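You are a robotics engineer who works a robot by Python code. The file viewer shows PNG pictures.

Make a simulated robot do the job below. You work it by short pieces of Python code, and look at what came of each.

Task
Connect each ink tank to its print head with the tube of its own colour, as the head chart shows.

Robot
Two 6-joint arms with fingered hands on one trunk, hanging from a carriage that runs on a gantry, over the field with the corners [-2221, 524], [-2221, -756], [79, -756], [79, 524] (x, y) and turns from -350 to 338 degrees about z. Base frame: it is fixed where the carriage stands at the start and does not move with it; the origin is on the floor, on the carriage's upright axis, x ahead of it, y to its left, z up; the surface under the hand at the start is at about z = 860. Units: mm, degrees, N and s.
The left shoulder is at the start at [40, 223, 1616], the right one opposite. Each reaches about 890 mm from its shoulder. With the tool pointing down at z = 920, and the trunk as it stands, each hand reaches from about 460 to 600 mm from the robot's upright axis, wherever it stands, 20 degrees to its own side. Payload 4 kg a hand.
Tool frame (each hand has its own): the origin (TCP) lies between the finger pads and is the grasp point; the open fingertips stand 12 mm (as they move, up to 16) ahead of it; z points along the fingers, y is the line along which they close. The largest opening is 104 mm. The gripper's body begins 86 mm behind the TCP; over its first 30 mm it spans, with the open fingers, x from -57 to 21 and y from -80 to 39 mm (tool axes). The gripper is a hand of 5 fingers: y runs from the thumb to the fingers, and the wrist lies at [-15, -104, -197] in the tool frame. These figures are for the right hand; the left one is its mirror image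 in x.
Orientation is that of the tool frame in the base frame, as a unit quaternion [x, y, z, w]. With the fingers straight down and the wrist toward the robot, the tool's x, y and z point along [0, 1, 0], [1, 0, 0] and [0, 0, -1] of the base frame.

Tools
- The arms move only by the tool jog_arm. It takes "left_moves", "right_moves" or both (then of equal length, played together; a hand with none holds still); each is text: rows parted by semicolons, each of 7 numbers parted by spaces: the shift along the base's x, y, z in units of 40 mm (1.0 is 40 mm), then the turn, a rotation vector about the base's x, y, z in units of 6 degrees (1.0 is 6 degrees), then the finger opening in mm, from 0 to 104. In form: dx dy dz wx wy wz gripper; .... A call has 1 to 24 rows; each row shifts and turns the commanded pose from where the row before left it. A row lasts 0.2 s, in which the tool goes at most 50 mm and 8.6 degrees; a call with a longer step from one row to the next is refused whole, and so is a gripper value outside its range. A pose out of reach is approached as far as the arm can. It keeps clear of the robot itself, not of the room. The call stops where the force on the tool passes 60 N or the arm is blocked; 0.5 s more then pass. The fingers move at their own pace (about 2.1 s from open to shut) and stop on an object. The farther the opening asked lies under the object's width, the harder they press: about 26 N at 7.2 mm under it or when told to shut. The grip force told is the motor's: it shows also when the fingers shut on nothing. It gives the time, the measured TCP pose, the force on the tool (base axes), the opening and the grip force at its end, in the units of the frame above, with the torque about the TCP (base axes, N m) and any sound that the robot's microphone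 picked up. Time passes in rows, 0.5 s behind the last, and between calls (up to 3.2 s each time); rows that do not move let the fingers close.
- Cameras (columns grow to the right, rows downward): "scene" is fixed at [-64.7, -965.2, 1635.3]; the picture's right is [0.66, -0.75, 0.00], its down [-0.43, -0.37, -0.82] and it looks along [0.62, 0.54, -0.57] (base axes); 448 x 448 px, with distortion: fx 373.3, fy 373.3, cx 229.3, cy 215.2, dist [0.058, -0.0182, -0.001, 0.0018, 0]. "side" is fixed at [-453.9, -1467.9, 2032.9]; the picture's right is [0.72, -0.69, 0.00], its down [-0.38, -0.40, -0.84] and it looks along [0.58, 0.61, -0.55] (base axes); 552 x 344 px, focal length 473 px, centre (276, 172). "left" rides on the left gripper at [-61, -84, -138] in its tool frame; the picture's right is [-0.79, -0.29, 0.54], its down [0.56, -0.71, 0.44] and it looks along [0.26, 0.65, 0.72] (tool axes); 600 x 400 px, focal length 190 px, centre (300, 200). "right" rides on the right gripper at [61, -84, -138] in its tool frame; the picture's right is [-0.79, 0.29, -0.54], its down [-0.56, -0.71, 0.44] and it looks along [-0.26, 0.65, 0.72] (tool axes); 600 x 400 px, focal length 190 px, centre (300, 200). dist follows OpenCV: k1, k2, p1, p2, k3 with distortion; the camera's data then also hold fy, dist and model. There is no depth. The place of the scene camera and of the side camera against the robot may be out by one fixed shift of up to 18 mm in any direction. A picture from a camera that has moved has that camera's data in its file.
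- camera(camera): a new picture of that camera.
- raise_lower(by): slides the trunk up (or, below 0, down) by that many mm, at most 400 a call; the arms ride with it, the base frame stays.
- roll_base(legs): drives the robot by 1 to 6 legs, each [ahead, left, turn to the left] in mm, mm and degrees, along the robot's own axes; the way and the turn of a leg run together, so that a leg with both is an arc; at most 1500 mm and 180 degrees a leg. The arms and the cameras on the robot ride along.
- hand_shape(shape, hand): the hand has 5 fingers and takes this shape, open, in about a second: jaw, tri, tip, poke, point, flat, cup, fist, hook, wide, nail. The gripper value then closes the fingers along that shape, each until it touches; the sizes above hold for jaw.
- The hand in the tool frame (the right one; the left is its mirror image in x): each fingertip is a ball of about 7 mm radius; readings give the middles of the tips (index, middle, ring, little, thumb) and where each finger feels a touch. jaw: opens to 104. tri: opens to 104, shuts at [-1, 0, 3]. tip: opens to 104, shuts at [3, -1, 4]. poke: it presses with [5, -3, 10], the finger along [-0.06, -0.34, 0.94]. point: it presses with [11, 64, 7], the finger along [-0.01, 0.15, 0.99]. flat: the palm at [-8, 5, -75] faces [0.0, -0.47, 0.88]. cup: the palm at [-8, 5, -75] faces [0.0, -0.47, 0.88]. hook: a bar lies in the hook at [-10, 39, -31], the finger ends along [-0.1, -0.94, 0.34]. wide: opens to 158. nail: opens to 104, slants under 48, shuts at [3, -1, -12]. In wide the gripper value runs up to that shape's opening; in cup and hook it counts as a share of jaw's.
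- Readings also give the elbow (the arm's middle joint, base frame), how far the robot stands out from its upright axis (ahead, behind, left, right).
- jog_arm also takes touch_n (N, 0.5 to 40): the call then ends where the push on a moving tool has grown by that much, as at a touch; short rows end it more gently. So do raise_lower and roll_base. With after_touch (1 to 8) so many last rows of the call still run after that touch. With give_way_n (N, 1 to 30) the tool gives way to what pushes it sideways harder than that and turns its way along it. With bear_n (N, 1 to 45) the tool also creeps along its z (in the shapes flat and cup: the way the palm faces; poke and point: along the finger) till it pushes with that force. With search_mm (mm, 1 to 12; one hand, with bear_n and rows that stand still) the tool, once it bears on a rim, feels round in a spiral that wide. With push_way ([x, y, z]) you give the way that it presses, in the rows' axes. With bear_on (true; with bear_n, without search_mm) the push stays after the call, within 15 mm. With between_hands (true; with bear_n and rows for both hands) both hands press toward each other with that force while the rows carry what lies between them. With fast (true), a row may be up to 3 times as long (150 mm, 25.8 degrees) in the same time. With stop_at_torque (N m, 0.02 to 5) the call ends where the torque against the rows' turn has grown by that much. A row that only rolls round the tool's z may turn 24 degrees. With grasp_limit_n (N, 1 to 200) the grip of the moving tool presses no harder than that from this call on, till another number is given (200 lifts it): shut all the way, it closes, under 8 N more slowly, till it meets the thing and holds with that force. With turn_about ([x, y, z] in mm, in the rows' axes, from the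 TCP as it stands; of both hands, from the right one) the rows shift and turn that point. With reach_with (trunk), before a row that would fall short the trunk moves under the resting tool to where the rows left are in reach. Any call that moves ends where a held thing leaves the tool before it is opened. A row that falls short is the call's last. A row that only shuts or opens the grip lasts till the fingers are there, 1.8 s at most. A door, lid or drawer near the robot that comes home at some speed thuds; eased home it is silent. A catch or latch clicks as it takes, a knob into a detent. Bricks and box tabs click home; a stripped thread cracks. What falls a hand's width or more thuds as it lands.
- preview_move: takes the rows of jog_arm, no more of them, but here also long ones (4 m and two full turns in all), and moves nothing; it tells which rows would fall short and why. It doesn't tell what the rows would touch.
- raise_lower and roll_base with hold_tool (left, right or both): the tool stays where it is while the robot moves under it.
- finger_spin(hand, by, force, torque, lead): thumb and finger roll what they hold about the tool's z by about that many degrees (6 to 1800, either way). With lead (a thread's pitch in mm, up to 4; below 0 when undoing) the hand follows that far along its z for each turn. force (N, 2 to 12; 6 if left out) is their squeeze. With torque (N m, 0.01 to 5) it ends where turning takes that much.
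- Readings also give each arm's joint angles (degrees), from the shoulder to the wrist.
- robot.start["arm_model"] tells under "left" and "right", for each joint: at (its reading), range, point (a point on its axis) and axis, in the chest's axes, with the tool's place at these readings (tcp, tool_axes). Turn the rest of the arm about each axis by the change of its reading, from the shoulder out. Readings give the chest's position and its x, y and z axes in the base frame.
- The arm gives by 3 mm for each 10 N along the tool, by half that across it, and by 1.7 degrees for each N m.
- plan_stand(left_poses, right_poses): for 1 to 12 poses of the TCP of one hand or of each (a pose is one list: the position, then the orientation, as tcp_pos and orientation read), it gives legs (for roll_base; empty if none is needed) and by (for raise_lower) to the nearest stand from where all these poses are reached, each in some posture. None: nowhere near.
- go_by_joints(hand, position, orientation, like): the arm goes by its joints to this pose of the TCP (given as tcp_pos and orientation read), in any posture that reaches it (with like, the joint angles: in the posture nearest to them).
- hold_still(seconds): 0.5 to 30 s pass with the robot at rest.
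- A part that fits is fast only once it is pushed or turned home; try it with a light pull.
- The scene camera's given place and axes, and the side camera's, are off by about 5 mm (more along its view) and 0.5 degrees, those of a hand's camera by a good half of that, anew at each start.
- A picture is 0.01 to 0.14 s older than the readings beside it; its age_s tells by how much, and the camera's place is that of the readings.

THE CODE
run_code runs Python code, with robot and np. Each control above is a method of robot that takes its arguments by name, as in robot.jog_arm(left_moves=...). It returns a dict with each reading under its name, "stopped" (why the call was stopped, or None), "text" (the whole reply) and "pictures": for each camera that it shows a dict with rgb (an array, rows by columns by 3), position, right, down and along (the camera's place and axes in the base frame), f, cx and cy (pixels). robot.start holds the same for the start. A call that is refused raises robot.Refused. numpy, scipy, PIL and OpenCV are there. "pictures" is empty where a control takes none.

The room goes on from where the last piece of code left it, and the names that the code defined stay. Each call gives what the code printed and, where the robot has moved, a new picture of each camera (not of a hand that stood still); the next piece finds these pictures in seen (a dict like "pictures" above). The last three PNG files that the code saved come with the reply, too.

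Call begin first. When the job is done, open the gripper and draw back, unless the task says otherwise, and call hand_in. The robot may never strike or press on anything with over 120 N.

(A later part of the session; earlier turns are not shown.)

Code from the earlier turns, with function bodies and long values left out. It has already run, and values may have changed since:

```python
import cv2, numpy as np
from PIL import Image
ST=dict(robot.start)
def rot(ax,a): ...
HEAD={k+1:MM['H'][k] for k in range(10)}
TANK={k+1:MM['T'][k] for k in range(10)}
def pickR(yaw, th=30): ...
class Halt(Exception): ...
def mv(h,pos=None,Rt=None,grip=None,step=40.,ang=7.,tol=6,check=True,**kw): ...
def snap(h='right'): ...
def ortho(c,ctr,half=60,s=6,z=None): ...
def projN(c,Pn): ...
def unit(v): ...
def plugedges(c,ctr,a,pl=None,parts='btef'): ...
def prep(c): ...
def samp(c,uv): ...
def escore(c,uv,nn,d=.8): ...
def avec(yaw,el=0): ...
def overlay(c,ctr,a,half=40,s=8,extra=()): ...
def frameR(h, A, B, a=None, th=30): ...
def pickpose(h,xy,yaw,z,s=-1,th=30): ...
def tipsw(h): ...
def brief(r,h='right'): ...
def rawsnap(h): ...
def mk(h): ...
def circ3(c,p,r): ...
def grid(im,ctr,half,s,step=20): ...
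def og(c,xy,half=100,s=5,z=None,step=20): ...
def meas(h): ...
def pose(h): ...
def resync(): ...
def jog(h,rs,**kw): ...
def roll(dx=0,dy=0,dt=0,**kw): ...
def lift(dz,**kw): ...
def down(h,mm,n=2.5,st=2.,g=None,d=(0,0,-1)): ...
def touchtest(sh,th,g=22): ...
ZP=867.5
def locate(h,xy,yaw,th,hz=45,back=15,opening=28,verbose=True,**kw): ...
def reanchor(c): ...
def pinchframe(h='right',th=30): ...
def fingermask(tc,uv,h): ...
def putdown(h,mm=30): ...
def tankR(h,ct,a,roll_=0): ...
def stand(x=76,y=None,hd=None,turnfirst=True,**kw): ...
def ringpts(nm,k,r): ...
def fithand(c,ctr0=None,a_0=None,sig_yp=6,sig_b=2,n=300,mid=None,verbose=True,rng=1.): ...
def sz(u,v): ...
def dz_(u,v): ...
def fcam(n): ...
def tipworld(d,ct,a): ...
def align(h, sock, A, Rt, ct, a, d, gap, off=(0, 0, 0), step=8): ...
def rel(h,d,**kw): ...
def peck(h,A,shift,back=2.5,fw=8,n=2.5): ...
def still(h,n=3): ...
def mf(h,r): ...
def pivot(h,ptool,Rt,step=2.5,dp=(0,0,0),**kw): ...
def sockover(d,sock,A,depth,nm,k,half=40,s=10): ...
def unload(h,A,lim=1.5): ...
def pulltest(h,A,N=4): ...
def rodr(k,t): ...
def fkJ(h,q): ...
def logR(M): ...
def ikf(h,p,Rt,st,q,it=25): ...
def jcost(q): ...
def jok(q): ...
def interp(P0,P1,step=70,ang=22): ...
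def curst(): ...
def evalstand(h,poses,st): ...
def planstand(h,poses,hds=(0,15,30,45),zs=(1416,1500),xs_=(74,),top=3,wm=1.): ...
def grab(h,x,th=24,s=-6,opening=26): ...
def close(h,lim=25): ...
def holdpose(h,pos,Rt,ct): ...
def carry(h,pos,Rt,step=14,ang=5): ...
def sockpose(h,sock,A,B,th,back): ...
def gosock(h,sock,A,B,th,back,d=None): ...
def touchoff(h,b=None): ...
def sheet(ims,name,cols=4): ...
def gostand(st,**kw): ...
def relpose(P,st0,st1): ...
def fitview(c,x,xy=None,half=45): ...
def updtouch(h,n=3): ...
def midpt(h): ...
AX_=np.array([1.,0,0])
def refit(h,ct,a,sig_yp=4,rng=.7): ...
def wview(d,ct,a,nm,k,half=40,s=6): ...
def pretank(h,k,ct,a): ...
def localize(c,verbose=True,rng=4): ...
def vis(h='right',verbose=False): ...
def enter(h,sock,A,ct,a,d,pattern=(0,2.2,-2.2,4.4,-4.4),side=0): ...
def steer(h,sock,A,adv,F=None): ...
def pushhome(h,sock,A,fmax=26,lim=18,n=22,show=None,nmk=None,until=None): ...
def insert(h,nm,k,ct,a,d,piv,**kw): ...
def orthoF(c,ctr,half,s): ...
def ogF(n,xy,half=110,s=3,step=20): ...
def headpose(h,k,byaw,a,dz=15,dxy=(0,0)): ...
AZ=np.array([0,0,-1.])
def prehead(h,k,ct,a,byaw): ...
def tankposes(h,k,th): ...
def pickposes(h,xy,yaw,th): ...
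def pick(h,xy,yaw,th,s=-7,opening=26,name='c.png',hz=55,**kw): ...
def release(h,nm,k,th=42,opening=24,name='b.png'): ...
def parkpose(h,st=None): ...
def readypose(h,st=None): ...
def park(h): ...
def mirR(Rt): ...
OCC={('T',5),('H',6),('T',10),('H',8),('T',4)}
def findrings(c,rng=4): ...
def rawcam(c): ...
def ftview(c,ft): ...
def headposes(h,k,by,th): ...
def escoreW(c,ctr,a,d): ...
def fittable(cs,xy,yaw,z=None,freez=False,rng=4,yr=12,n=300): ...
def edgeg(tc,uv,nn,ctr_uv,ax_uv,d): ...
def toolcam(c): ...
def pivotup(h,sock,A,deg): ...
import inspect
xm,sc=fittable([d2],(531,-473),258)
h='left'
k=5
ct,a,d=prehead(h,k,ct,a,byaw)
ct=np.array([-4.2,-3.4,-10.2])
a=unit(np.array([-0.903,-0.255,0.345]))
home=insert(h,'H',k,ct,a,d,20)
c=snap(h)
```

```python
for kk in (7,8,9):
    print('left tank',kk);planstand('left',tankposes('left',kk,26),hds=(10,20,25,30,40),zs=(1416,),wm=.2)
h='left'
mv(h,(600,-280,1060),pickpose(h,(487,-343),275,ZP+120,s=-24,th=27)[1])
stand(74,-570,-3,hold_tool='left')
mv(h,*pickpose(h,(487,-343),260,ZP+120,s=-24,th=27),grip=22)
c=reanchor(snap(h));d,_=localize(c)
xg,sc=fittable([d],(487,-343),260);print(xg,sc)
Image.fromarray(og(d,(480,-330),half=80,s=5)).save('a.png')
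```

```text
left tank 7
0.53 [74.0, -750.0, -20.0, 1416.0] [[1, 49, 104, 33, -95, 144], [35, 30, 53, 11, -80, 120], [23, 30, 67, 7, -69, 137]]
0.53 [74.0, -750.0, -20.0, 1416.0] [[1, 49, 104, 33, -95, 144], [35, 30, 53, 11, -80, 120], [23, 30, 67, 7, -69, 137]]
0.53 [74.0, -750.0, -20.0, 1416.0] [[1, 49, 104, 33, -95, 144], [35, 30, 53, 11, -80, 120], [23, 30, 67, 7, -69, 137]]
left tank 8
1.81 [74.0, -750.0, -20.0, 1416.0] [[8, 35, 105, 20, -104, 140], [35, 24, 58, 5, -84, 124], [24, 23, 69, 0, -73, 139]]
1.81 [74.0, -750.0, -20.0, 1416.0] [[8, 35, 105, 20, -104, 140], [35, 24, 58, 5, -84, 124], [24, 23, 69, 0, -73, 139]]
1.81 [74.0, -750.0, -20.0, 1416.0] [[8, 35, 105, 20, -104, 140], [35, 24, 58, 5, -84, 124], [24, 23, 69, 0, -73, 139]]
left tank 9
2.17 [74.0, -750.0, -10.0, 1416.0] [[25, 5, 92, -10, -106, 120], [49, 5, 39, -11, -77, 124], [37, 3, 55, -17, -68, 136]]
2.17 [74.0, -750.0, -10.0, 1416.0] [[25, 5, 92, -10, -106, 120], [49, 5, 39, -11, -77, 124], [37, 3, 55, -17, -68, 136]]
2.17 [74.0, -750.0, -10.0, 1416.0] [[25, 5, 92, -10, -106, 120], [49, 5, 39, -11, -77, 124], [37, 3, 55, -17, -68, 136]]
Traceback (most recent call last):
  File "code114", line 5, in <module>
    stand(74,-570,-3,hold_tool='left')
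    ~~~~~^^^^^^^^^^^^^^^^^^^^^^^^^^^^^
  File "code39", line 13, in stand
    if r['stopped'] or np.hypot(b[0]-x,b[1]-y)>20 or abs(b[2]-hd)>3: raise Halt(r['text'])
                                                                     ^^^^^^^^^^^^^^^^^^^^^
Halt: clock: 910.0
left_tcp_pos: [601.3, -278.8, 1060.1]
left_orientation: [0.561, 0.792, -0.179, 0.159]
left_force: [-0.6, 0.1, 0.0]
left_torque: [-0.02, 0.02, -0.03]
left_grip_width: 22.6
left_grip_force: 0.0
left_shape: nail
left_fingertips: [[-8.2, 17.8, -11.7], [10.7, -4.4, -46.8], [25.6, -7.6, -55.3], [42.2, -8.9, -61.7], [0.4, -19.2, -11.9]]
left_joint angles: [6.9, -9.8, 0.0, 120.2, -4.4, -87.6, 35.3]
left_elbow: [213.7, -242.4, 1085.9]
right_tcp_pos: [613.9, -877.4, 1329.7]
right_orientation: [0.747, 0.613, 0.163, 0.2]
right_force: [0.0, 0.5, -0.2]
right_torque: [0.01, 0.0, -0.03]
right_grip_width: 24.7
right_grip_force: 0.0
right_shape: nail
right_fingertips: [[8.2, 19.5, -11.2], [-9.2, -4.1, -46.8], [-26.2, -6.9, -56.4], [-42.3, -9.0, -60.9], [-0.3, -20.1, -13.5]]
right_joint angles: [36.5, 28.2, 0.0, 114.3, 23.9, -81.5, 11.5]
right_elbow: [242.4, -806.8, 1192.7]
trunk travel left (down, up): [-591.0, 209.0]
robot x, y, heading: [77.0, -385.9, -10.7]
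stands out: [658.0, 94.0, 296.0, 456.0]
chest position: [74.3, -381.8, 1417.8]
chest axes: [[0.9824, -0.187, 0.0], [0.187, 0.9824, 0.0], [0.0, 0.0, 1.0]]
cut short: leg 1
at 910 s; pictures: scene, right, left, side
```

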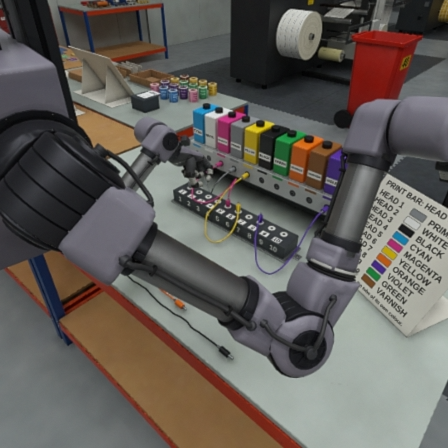

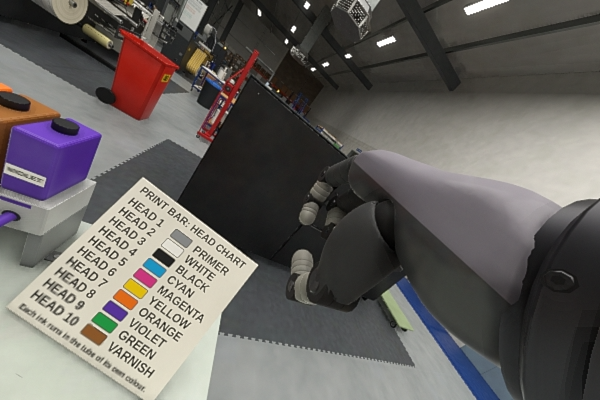

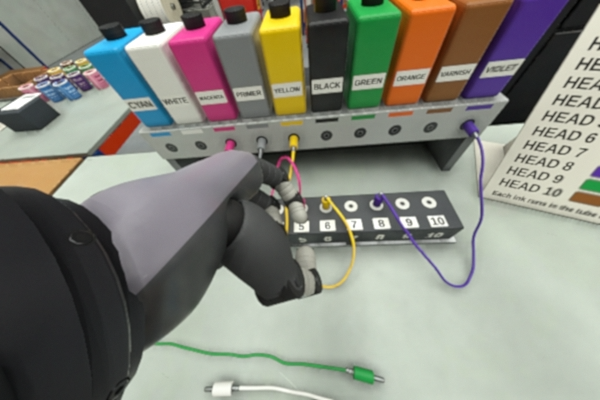

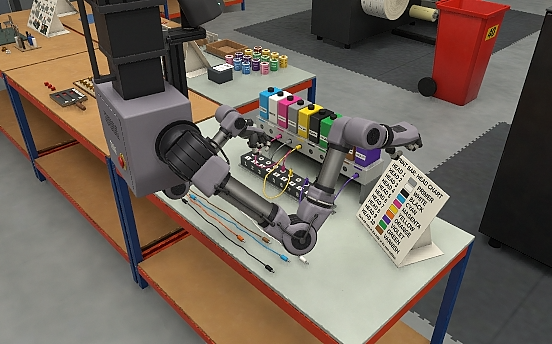

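```python
stand(74,-570,-3,turnfirst=False,hold_tool='left')
mv(h,*pickpose(h,(487,-343),260,ZP+120,s=-24,th=27),grip=22)
c=reanchor(snap(h));d,_=localize(c)
xg,sc=fittable([d],(487,-343),260);print(xg,sc)
Image.fromarray(og(d,(480,-330),half=80,s=5)).save('a.png')
```

```text
rings H2 H3 H7 H9 H10 T1 T2 T6 T7 T8 T9  rms 0.06 tcp shift [-0.3  0.9  0.3] rot [0.18, 0.02, -0.18]
[ 487.  -340.7  259.6] 4.87046480178833
at 917 s; pictures: scene, right, left, side, a.png
```

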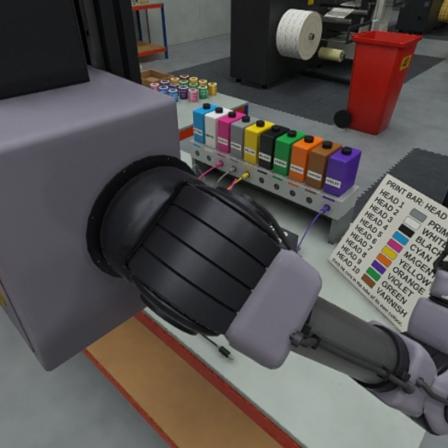

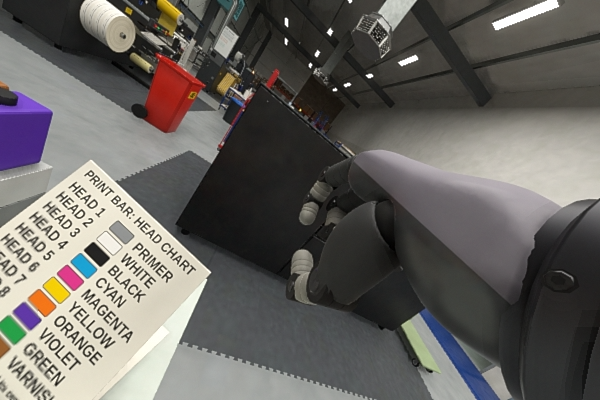

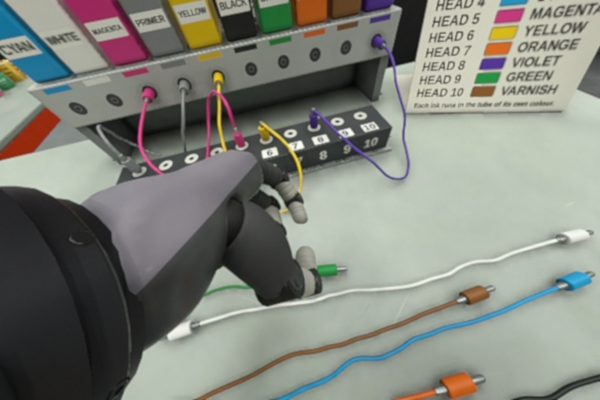

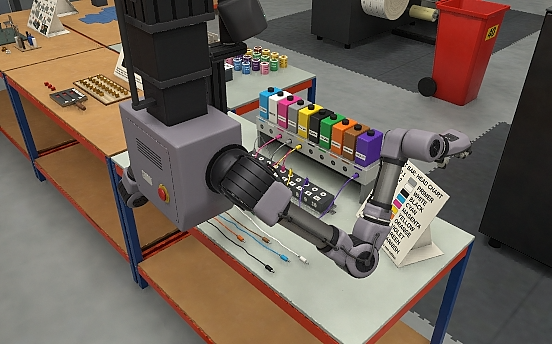

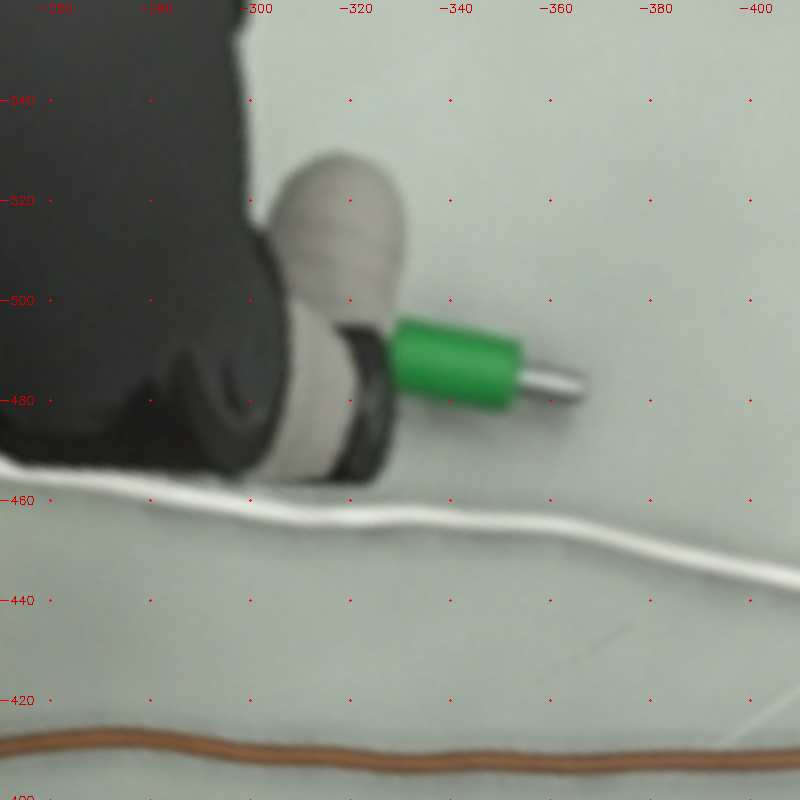

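```python
ct,a=pick(h,xg[:2],xg[2],26,s=-7,opening=22)
p,Rm=pose(h);carry(h,p+Rm@pinchframe(h)[0]+[0,0,90],Rm)
st=planstand(h,[pose(h)]+tankposes(h,7,24),zs=(1416,),hds=(10,15,20))
```

```text
plug [ 486.3 -341.   259.4] score 4.75
down: tip heights [8.2 9.5] touch [None, None, None, None, [4.1, -13.8, -6.6]] ok True
heights at close [7.8 9.8]
{'tcp_pos': [487.5, -337.1, 871.0], 'force': [0.3, 0.1, 0.5], 'mean force': [0.1, 0.12, 0.07], 'torque': [0.01, 0.0, 0.01], 'grip_width': 8.4, 'grip_force': 10.9, 'touch': [[-5.1, 5.1, -10.9], None, None, None, [-0.1, -8.3, -12.0]]} [[-6.9, 9.4, -12.5], [1.0, -14.1, -13.0]] []
touch off [0.4 0.1 0.9]
inhand ctr [-7.3 -5.3 -8.5] a [-0.864, -0.313, 0.393] tip [-30.9 -13.9   2.2] s 6.3 score 4.23 yaw -5.2 theta 22.7
2.36 [74.0, -671.0, -10.0, 1416.0] [[-43, 65, 118, 38, -24, 59], [24, 12, 92, -2, -107, 120], [51, 9, 35, -7, -76, 119], [38, 8, 54, -11, -69, 132]]
3.28 [74.0, -601.0, -10.0, 1416.0] [[-30, 42, 124, 35, -48, 44], [26, 1, 90, -14, -107, 119], [51, 3, 35, -12, -77, 124], [39, 1, 53, -19, -70, 136]]
3.36 [74.0, -601.0, -15.0, 1416.0] [[-43, 54, 124, 25, -34, 65], [22, 8, 96, -7, -110, 124], [45, 8, 47, -8, -83, 125], [34, 7, 61, -14, -73, 138]]
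at 928 s; pictures: scene, left, side, c.png
```

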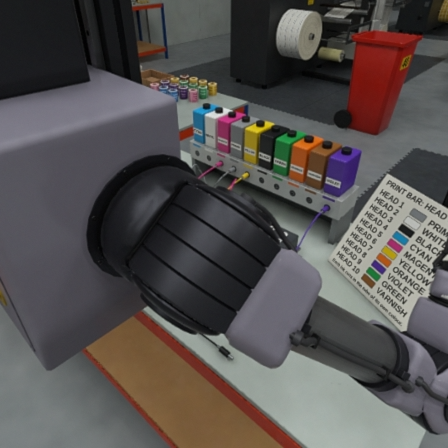

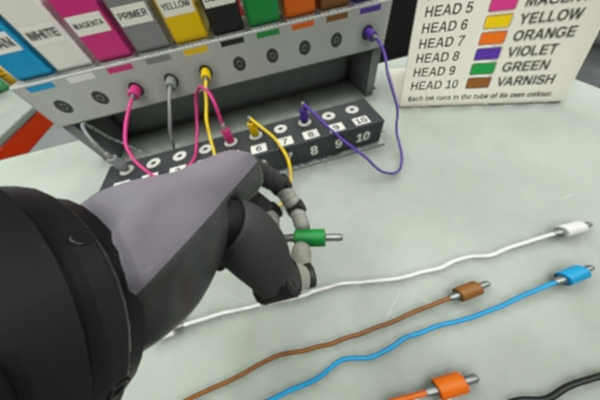

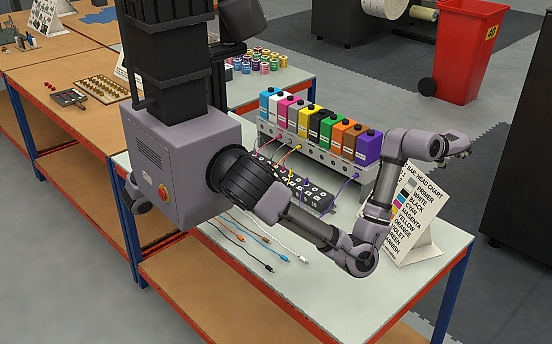

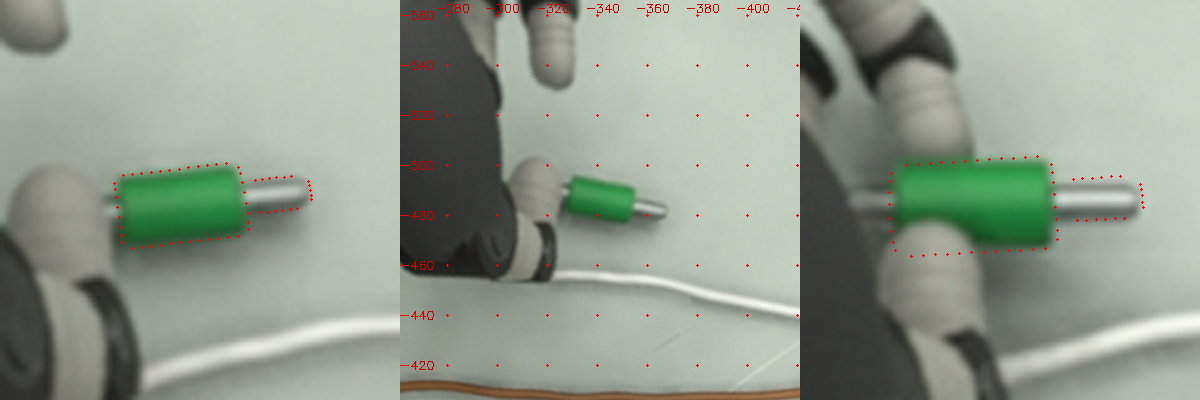

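```python
carry(h,(570,-340,1030),pickpose(h,(0,0),280,0,th=24)[1])
stand(74,-748,-3)
stand(74,-748,-17,hold_tool='left')
print(pose(h)[0],ST[h+'_joint angles'])
Rt=tankR(h,ct,a)
carry(h,TANK[7]+[-170,-50,55],Rt)
c=snap(h);Image.fromarray(c['rgb']).resize((1200,800),Image.BICUBIC).save('c.png')
```

```text
[ 576.7 -518.6 1017.7] [-18.6, 34.4, 0.0, 127.1, 14.2, -68.9, 70.9]
at 940 s; pictures: scene, right, left, side, c.png
```

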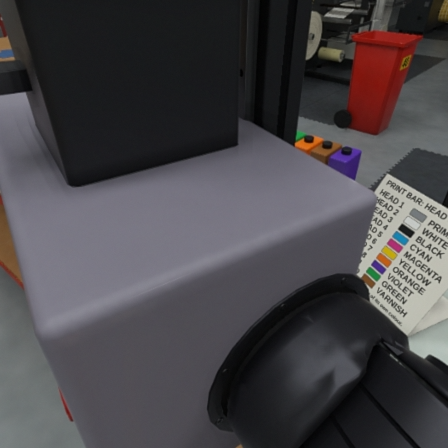

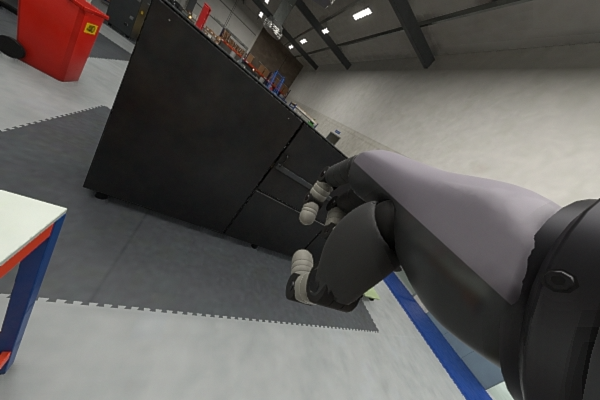

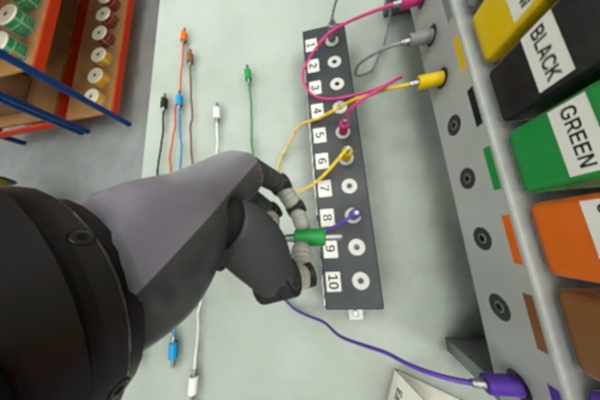

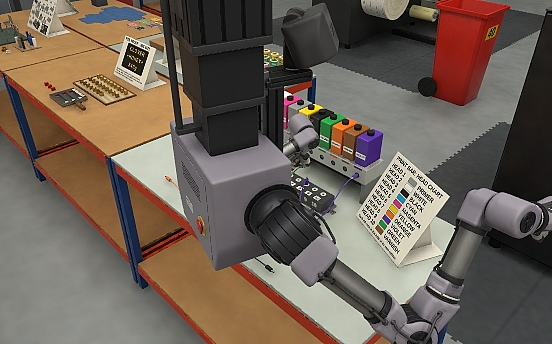

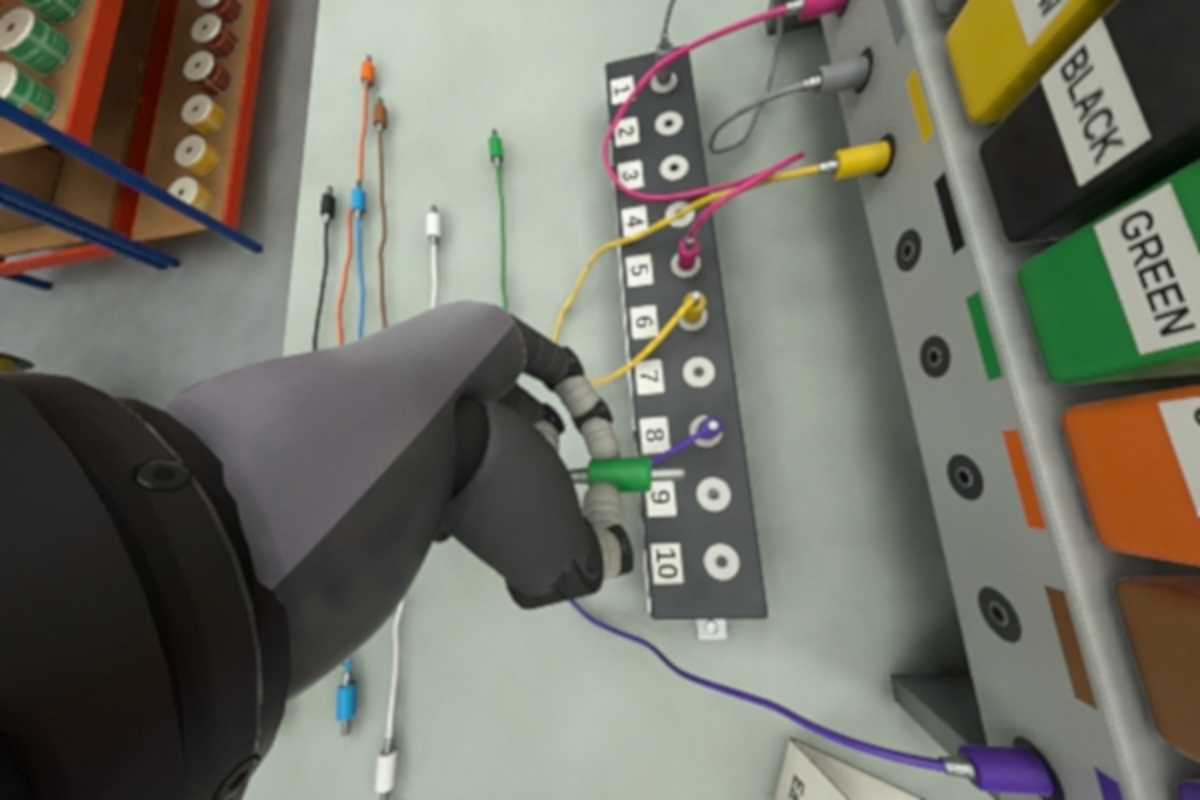

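```python
ct,a,d=pretank(h,7,ct,a)
```

```text
toff [-0.3 -0.1  2.5]
inhand ctr [-7.1 -4.3 -7.6] a [-0.865, -0.311, 0.394] tip [-30.7 -12.8   3.2] s 5.4 score 4.46 yaw -5.0 theta 22.7
rings H2 H3 H10 T6 T7 T8  rms 0.05 tcp shift [0.6 2.5 2.5] rot [-0.15, -0.09, -0.01]
inhand ctr [-7.  -4.2 -7.6] a [-0.866, -0.307, 0.396] tip [-30.7 -12.6   3.2] s 5.3 score 4.61 yaw -4.8 theta 22.8
rings H2 H3 H10  rms 0.02 tcp shift [-0.1  2.   2.5] rot [-0.06, 0.05, -0.26]
tip-sock [-8.5 -0.5  0.1] [1.0, -0.004, -0.005] cam [ 820.7 -378.2 1155.1] [38.9, 24.8, 0.0, 51.1, 4.4, -85.4, 120.0]
at 946 s; pictures: scene, left, side, a.png
```

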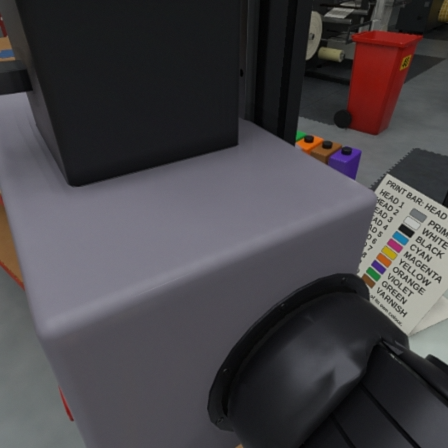

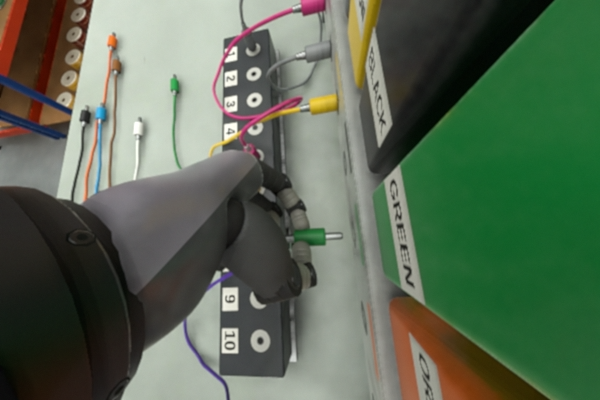

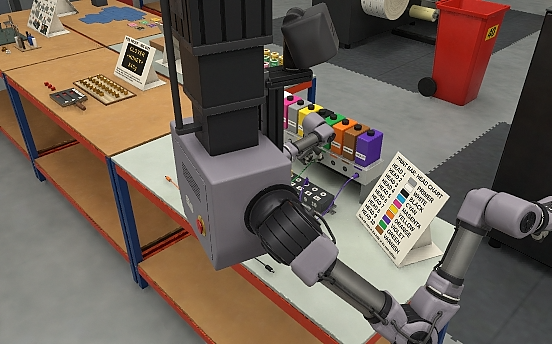

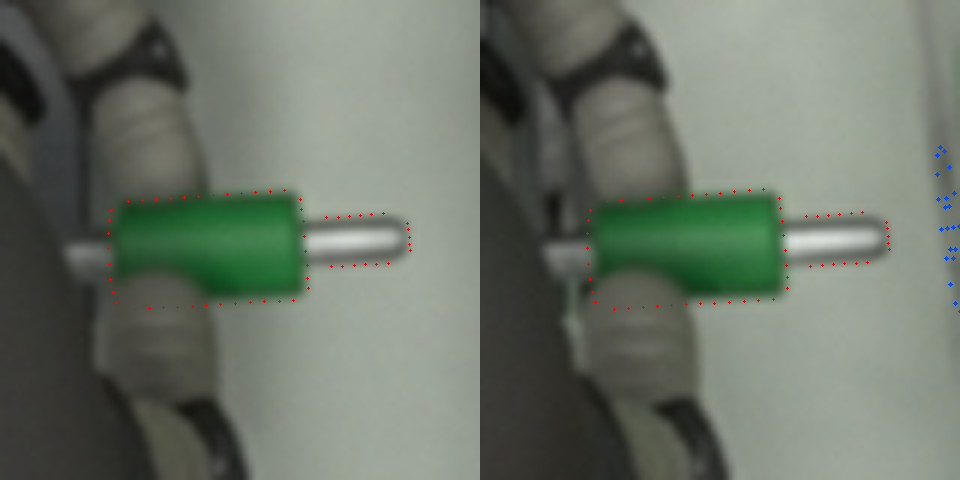

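```python
align(h,TANK[7],AX_,rot('y',-3)@tankR(h,ct,a),ct,a,d,8)
ct,a,d=refit(h,ct,a,2,.4);t,aw=tipworld(d,ct,a);print(t-TANK[7],aw,d['position'])
home=insert(h,'T',7,ct,a,d,13)
if home: release(h,'T',7); OCC.add(('T',7))
```

```text
inhand ctr [-7.  -4.2 -7.5] a [-0.867, -0.301, 0.396] tip [-30.7 -12.4   3.3] s 5.3 score 4.77 yaw -4.5 theta 22.8
rings H2 H3 H10  rms 0.03 tcp shift [-0.3  1.7  1.6] rot [-0.11, 0.01, -0.05]
[-8.1  0.6 -0.8] [1.  0.  0.1] [ 811.5 -376.5 1153.5]
try 0 depth 3.1 [0.3, -1.2, -0.4] True
try 2.2 depth 3.5 [-1.5, -0.3, -0.3] True
try -2.2 depth 1.0 [-1.1, 0.6, 0.0] True
try 4.4 depth 3.7 [-2.5, -0.2, -0.1] True
3N(1.1) b28.0 e4.4 | 4N(1.5) b28.1 e4.1 | 6N(1.3) b27.4 e4.2 -> F [-6.  -1.  -0.8] home False
pivoted; toff [ 0.1 -0.   4.2] [-2.7 -1.5 -0.2] back 25.3
regrip toff [0.9 0.2 1.5] back 27.1 [ 0.  -0.7 -5. ] [[-3.1, 5.5, -10.0], None, None, None, [-1.0, -10.1, -10.7]]
!! heard: snap
-1N(0.2) b26.6 e4.4 | 2N(0.2) b26.9 e4.4 | 3N(1.3) b26.6 e4.0 | 5N(1.6) b25.6 e3.8 | 7N(2.0) b24.5 e3.4 | 6N(2.8) b23.8 e2.3 | 4N(2.9) b21.6 e0.9 | 6N(2.9) b21.5 e0.9 | 7N(3.1) b20.1 e0.5 | 11N(1.3) b19.9 e0.6 | 13N(0.9) b19.5 e0.6 | 14N(0.7) b18.4 e0.7 | 15N(0.7) b17.1 e1.0 -> F [-10.4   1.5  -2.4] home True
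pull 5.04 after opening [-0.2, -0.1, -0.1] None
[0.0, -0.7, 0.4] None
at 995 s; pictures: scene, left, side, a.png, b.png
```

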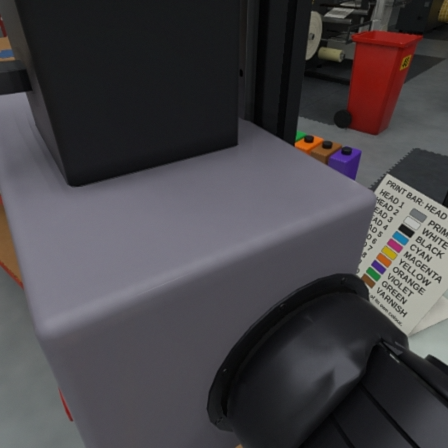

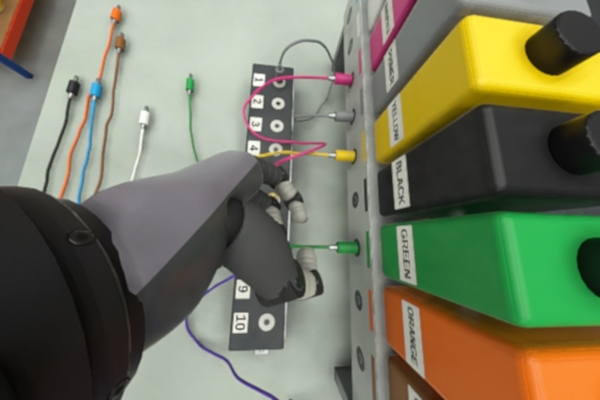

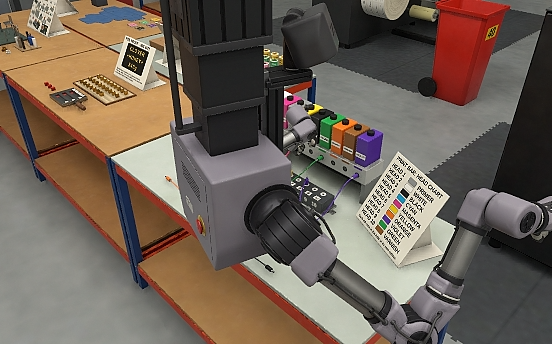

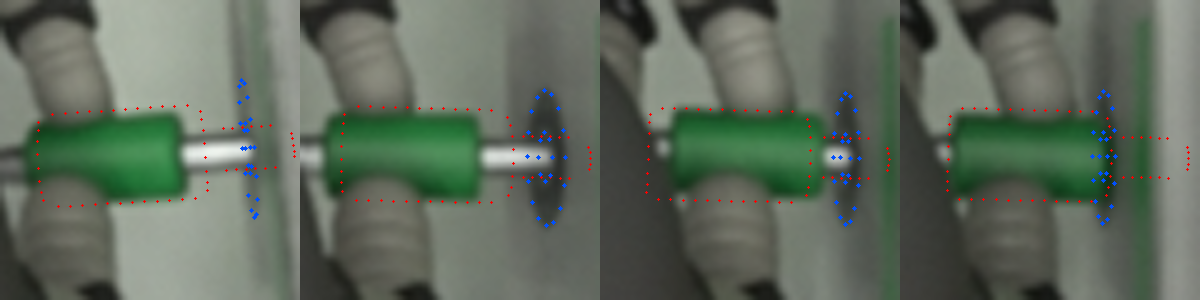

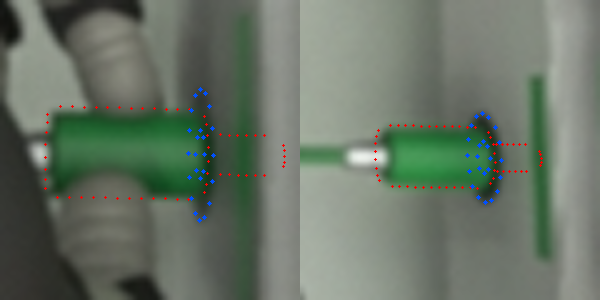

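```python
src=inspect.getsource(pivotup).replace("if np.linalg.norm(tw)>2.5 or back<20:","if (np.linalg.norm(tw)>2.5 or back<20) and back<24:");exec(src)
src=inspect.getsource(enter).replace("dep>3.6","dep>2.9");exec(src)
rel('left',(-110,0,30))
c2=reanchor(snap('left'));d2,_=localize(c2)
Image.fromarray(c2['rgb']).resize((1200,800),Image.BICUBIC).save('b.png')
park('left')
stand(74,-748,0);stand(74,180,0)
Image.fromarray(ogF('scene',(560,-100),200,2.5)).save('a.png')
```

```text
rings H2 H3 H4 H7 H9 H10 T1 T2 T6 T8 T9  rms 0.05 tcp shift [1.  1.5 3.2] rot [-0.16, -0.04, -0.03]
at 1010 s; pictures: scene, right, left, side, b.png, a.png
```

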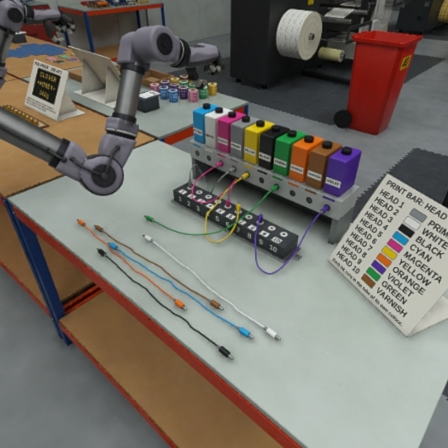

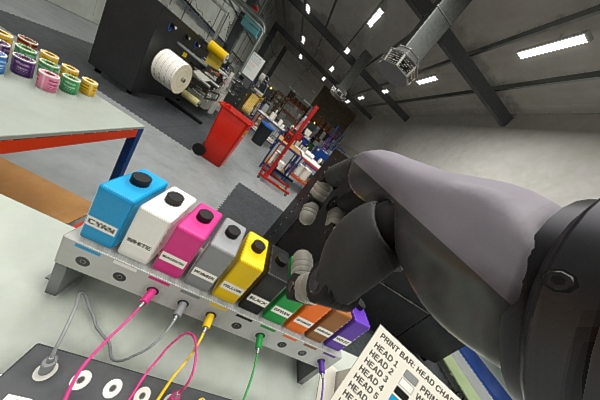

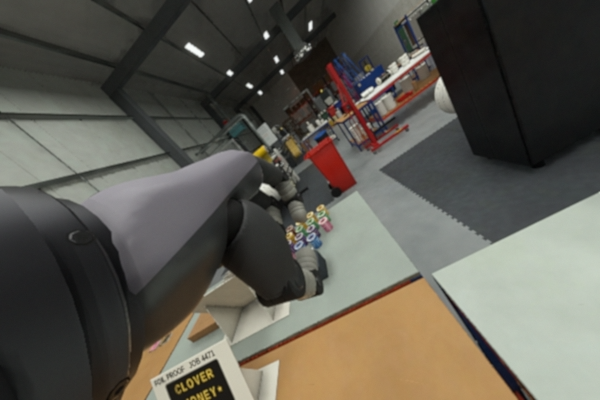

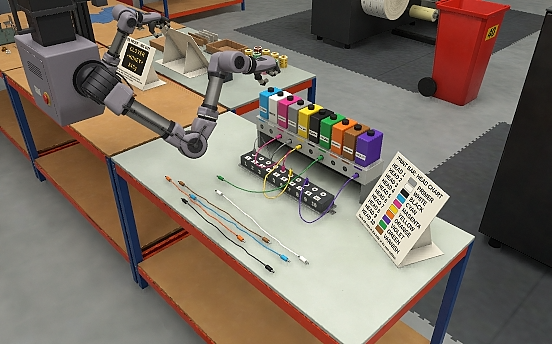

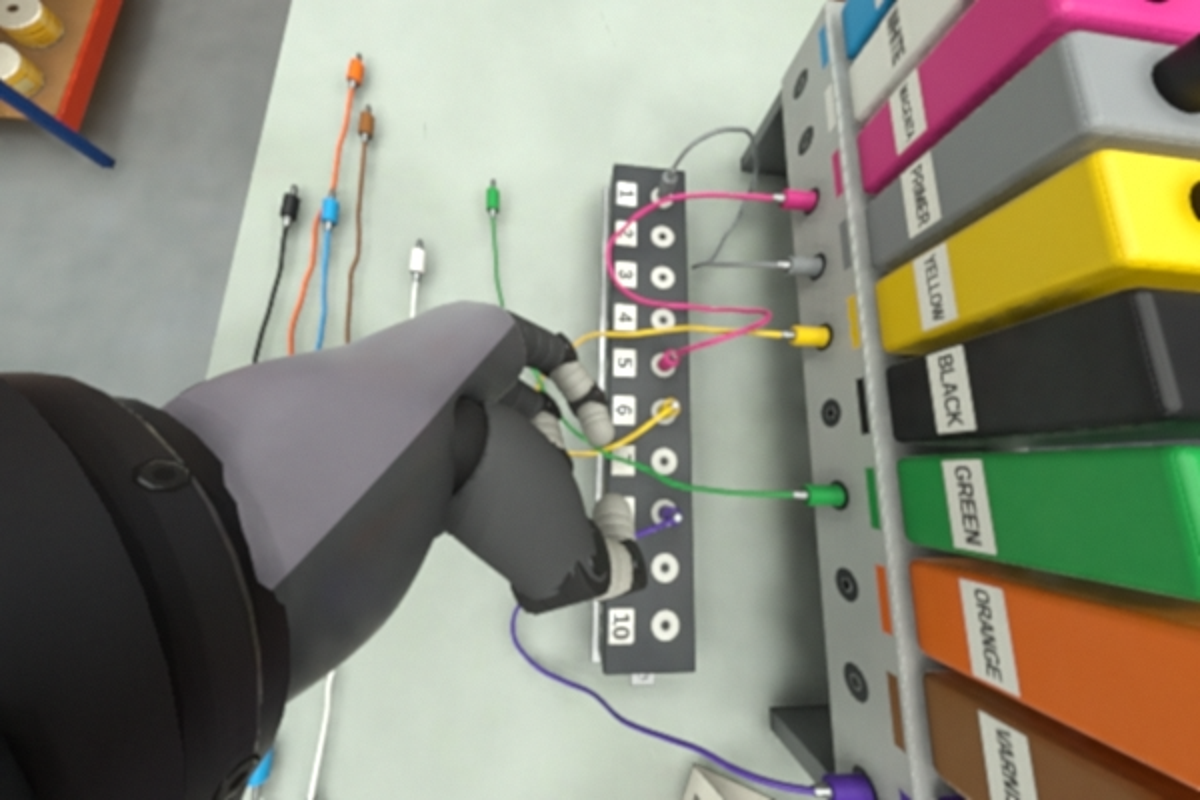

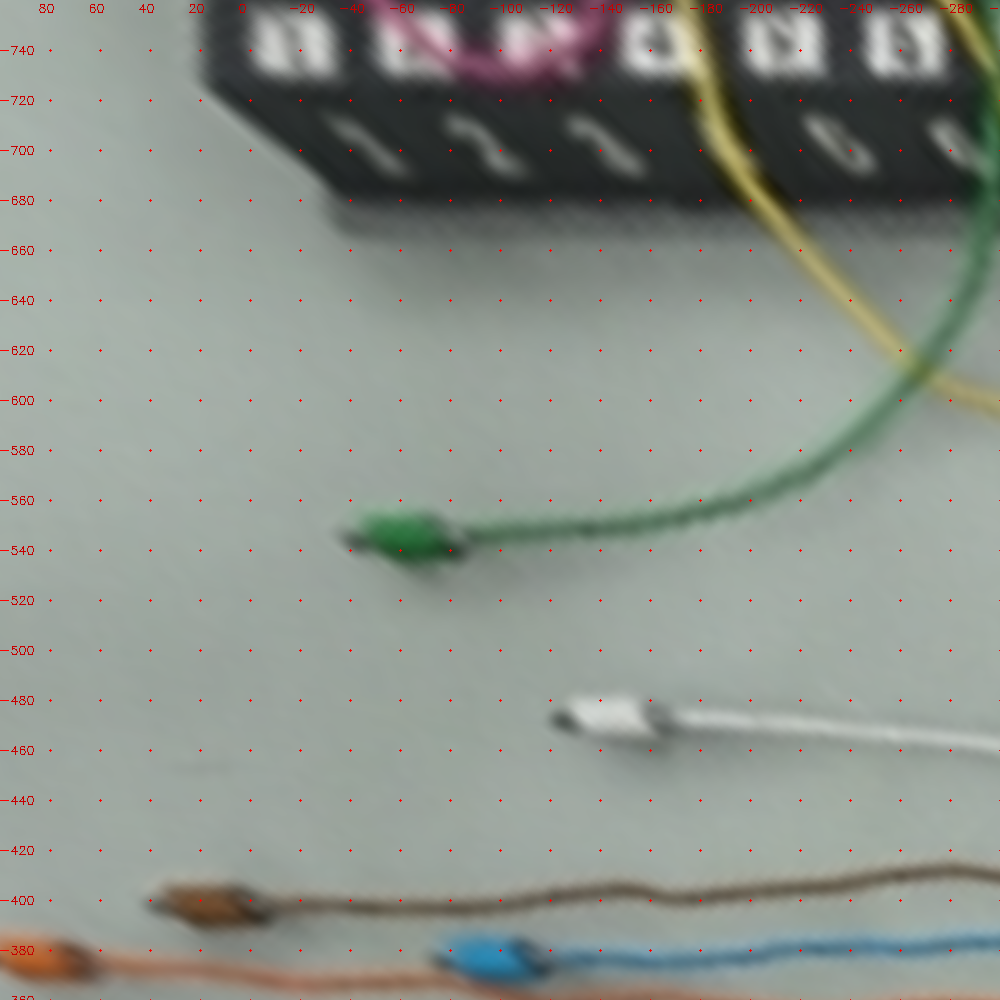

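```python
h='right'
mv(h,*readypose(h))
mv(h,*pickpose(h,(543,-64),92,ZP+120,s=-24,th=25))
ct,a=pick(h,(543,-64),92,25,s=-7,opening=24,rng=6)
p,Rm=pose(h);carry(h,p+Rm@pinchframe(h)[0]+[0,-15,90],Rm)
k=9;byaw=15
st=planstand(h,headposes(h,k,byaw,22),hds=(0,15,30),wm=.2)
```

```text
plug [542.3 -65.9  92.9] score 4.92
down: tip heights [7.9 8.8] touch [[2.2, 14.2, -5.0], None, None, None, None] ok True
heights at close [6.4 7.5]
{'tcp_pos': [541.5, -71.3, 872.1], 'force': [-0.2, -0.4, -0.4], 'mean force': [0.19, -0.08, 0.02], 'torque': [-0.01, 0.01, 0.06], 'grip_width': 6.7, 'grip_force': 10.9, 'touch': [[5.5, 5.7, -11.2], None, None, None, [1.0, -9.0, -11.2]]} [[7.2, 9.4, -11.0], [-0.5, -13.6, -12.9]] []
touch off [-0.5  0.1  1. ]
inhand ctr [ 8.1 -4.7 -8.9] a [0.861, -0.344, 0.373] tip [ 31.6 -14.1   1.3] s 6.0 score 4.31 yaw -7.0 theta 21.5
0.46 [74.0, -492.0, 30.0, 1416.0] [[-5, 11, 110, 49, -30, -101], [3, 14, 87, 81, -24, -134], [7, 12, 89, 50, -41, -94]]
0.58 [74.0, -422.0, 15.0, 1416.0] [[4, 6, 104, 61, -44, -118], [13, 8, 77, 83, -40, -144], [17, 5, 79, 55, -52, -110]]
0.81 [74.0, -352.0, 15.0, 1416.0] [[0, 19, 105, 75, -40, -118], [11, 17, 77, 94, -41, -147], [15, 14, 81, 65, -52, -112]]
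at 1025 s; pictures: scene, right, side, c.png
```

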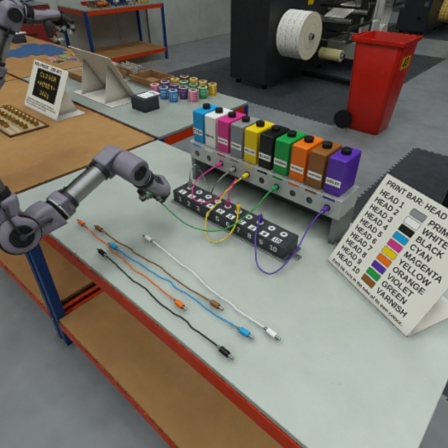

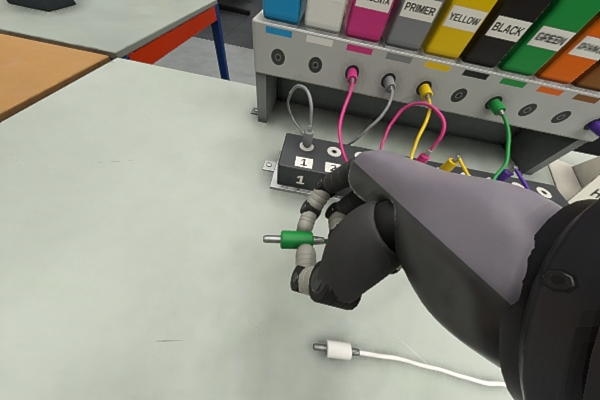

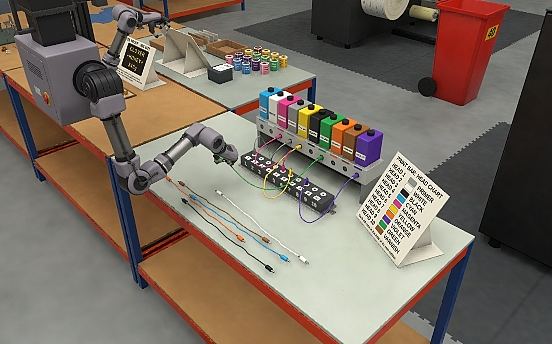

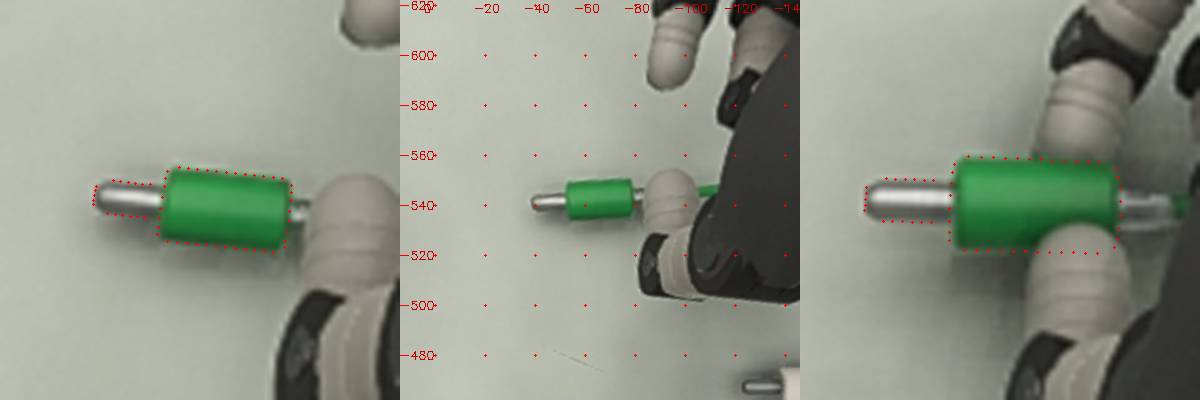

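```python
carry(h,(575,-120,1065),pose(h)[1])
stand(74,-130,0)
print(pose(h)[0],ST[h+'_joint angles'])
Rh=frameR(h,AZ,avec(byaw),a)
carry(h,(645,-445,1065),Rh)
stand(74,-340,18,turnfirst=True,hold_tool='right')
carry(h,HEAD[k]+[-65,0,135],Rh); carry(h,HEAD[k]+[-5,0,90],Rh)
print(ST[h+'_joint angles'],ST[h+'_force'])
c=reanchor(snap(h));d,_=localize(c)
Image.fromarray(c['rgb']).resize((1200,800),Image.BICUBIC).save('b.png')
```

```text
[ 570.5 -426.9 1052.2] [7.0, 20.2, 0.0, 116.8, 31.6, -83.7, 31.5]
Traceback (most recent call last):
  File "code122", line 6, in <module>
    stand(74,-340,18,turnfirst=True,hold_tool='right')
    ~~~~~^^^^^^^^^^^^^^^^^^^^^^^^^^^^^^^^^^^^^^^^^^^^^
  File "code39", line 13, in stand
    if r['stopped'] or np.hypot(b[0]-x,b[1]-y)>20 or abs(b[2]-hd)>3: raise Halt(r['text'])
                                                                     ^^^^^^^^^^^^^^^^^^^^^
Halt: clock: 1038.0
left_tcp_pos: [603.5, 370.9, 1330.9]
left_orientation: [0.604, 0.754, 0.201, 0.163]
left_force: [0.4, -0.1, 0.5]
left_torque: [-0.02, 0.0, 0.04]
left_grip_width: 24.7
left_grip_force: 0.0
left_shape: nail
left_fingertips: [[-8.3, 18.5, -12.3], [10.4, -4.2, -46.8], [26.1, -6.5, -55.5], [42.0, -9.7, -61.9], [-1.4, -20.1, -13.7]]
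left_joint angles: [37.6, 26.1, 0.0, 113.4, 23.1, -81.9, 10.2]
left_elbow: [240.6, 286.7, 1190.7]
right_tcp_pos: [655.7, -437.9, 1062.2]
right_orientation: [0.018, 0.828, 0.197, 0.525]
right_force: [-0.9, 0.0, -0.6]
right_torque: [0.0, -0.02, -0.01]
right_grip_width: 6.7
right_grip_force: 11.4
right_shape: nail
right_fingertips: [[6.8, 8.5, -12.7], [-10.0, -3.0, -58.5], [-27.0, -3.9, -65.5], [-43.9, -6.6, -71.3], [0.2, -13.6, -12.7]]
right_touch: [[4.9, 4.0, -10.7], -, -, -, [1.2, -9.1, -11.7]]
right_joint angles: [-11.6, 61.5, 0.0, 89.6, 157.4, -41.2, -162.0]
right_elbow: [223.5, -643.3, 1251.2]
trunk travel left (down, up): [-591.0, 209.0]
robot x, y, heading: [73.2, -136.4, 12.7]
stands out: [663.0, 94.0, 443.0, 616.0]
chest position: [73.1, -135.7, 1418.0]
chest axes: [[0.9755, 0.2201, -0.0001], [-0.2201, 0.9755, 0.0], [0.0001, 0.0001, 1.0]]
cut short: leg 1
at 1038 s; pictures: scene, right, left, side
```

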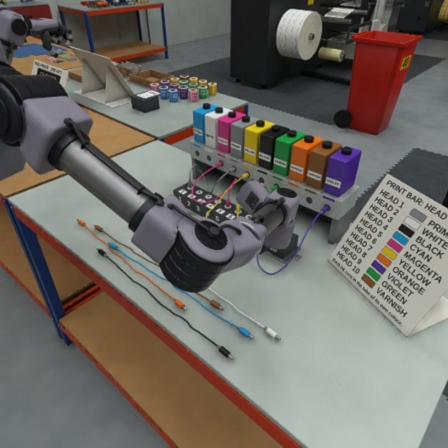

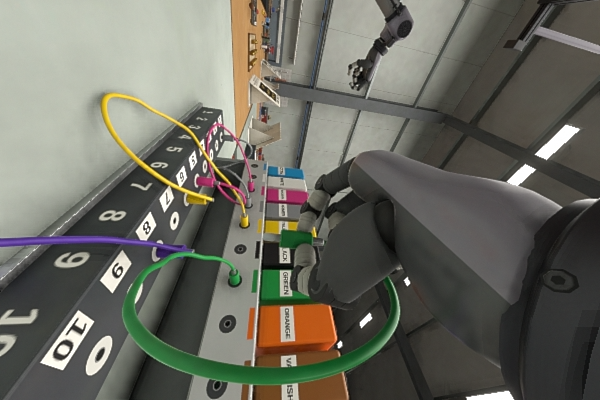

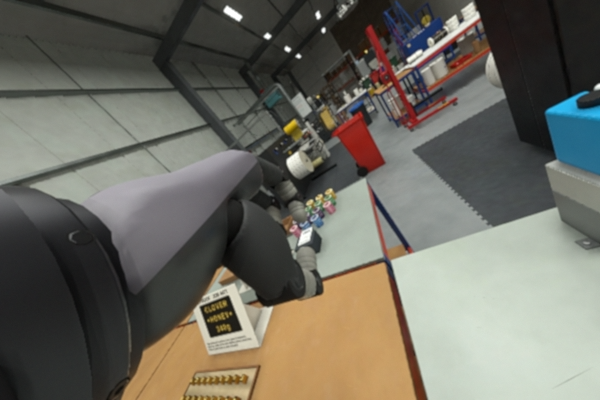

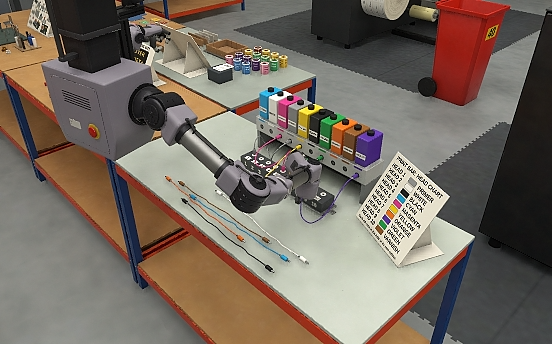

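```python
stand(74,-350,18,turnfirst=False,hold_tool='right')
carry(h,HEAD[k]+[-65,0,135],Rh); carry(h,HEAD[k]+[-5,0,90],Rh)
print(ST[h+'_joint angles'],ST[h+'_force'])
c=reanchor(snap(h));d,_=localize(c)
Image.fromarray(c['rgb']).resize((1200,800),Image.BICUBIC).save('b.png')
```

```text
[4.0, 25.0, 0.0, 92.6, 97.3, -36.1, -131.6] [0.4, 0.7, 0.5]
rings H9 T6 T8  rms 0.10 tcp shift [2.2 2.9 2.3] rot [0.09, -0.11, -0.32]
at 1047 s; pictures: scene, right, left, side, b.png
```

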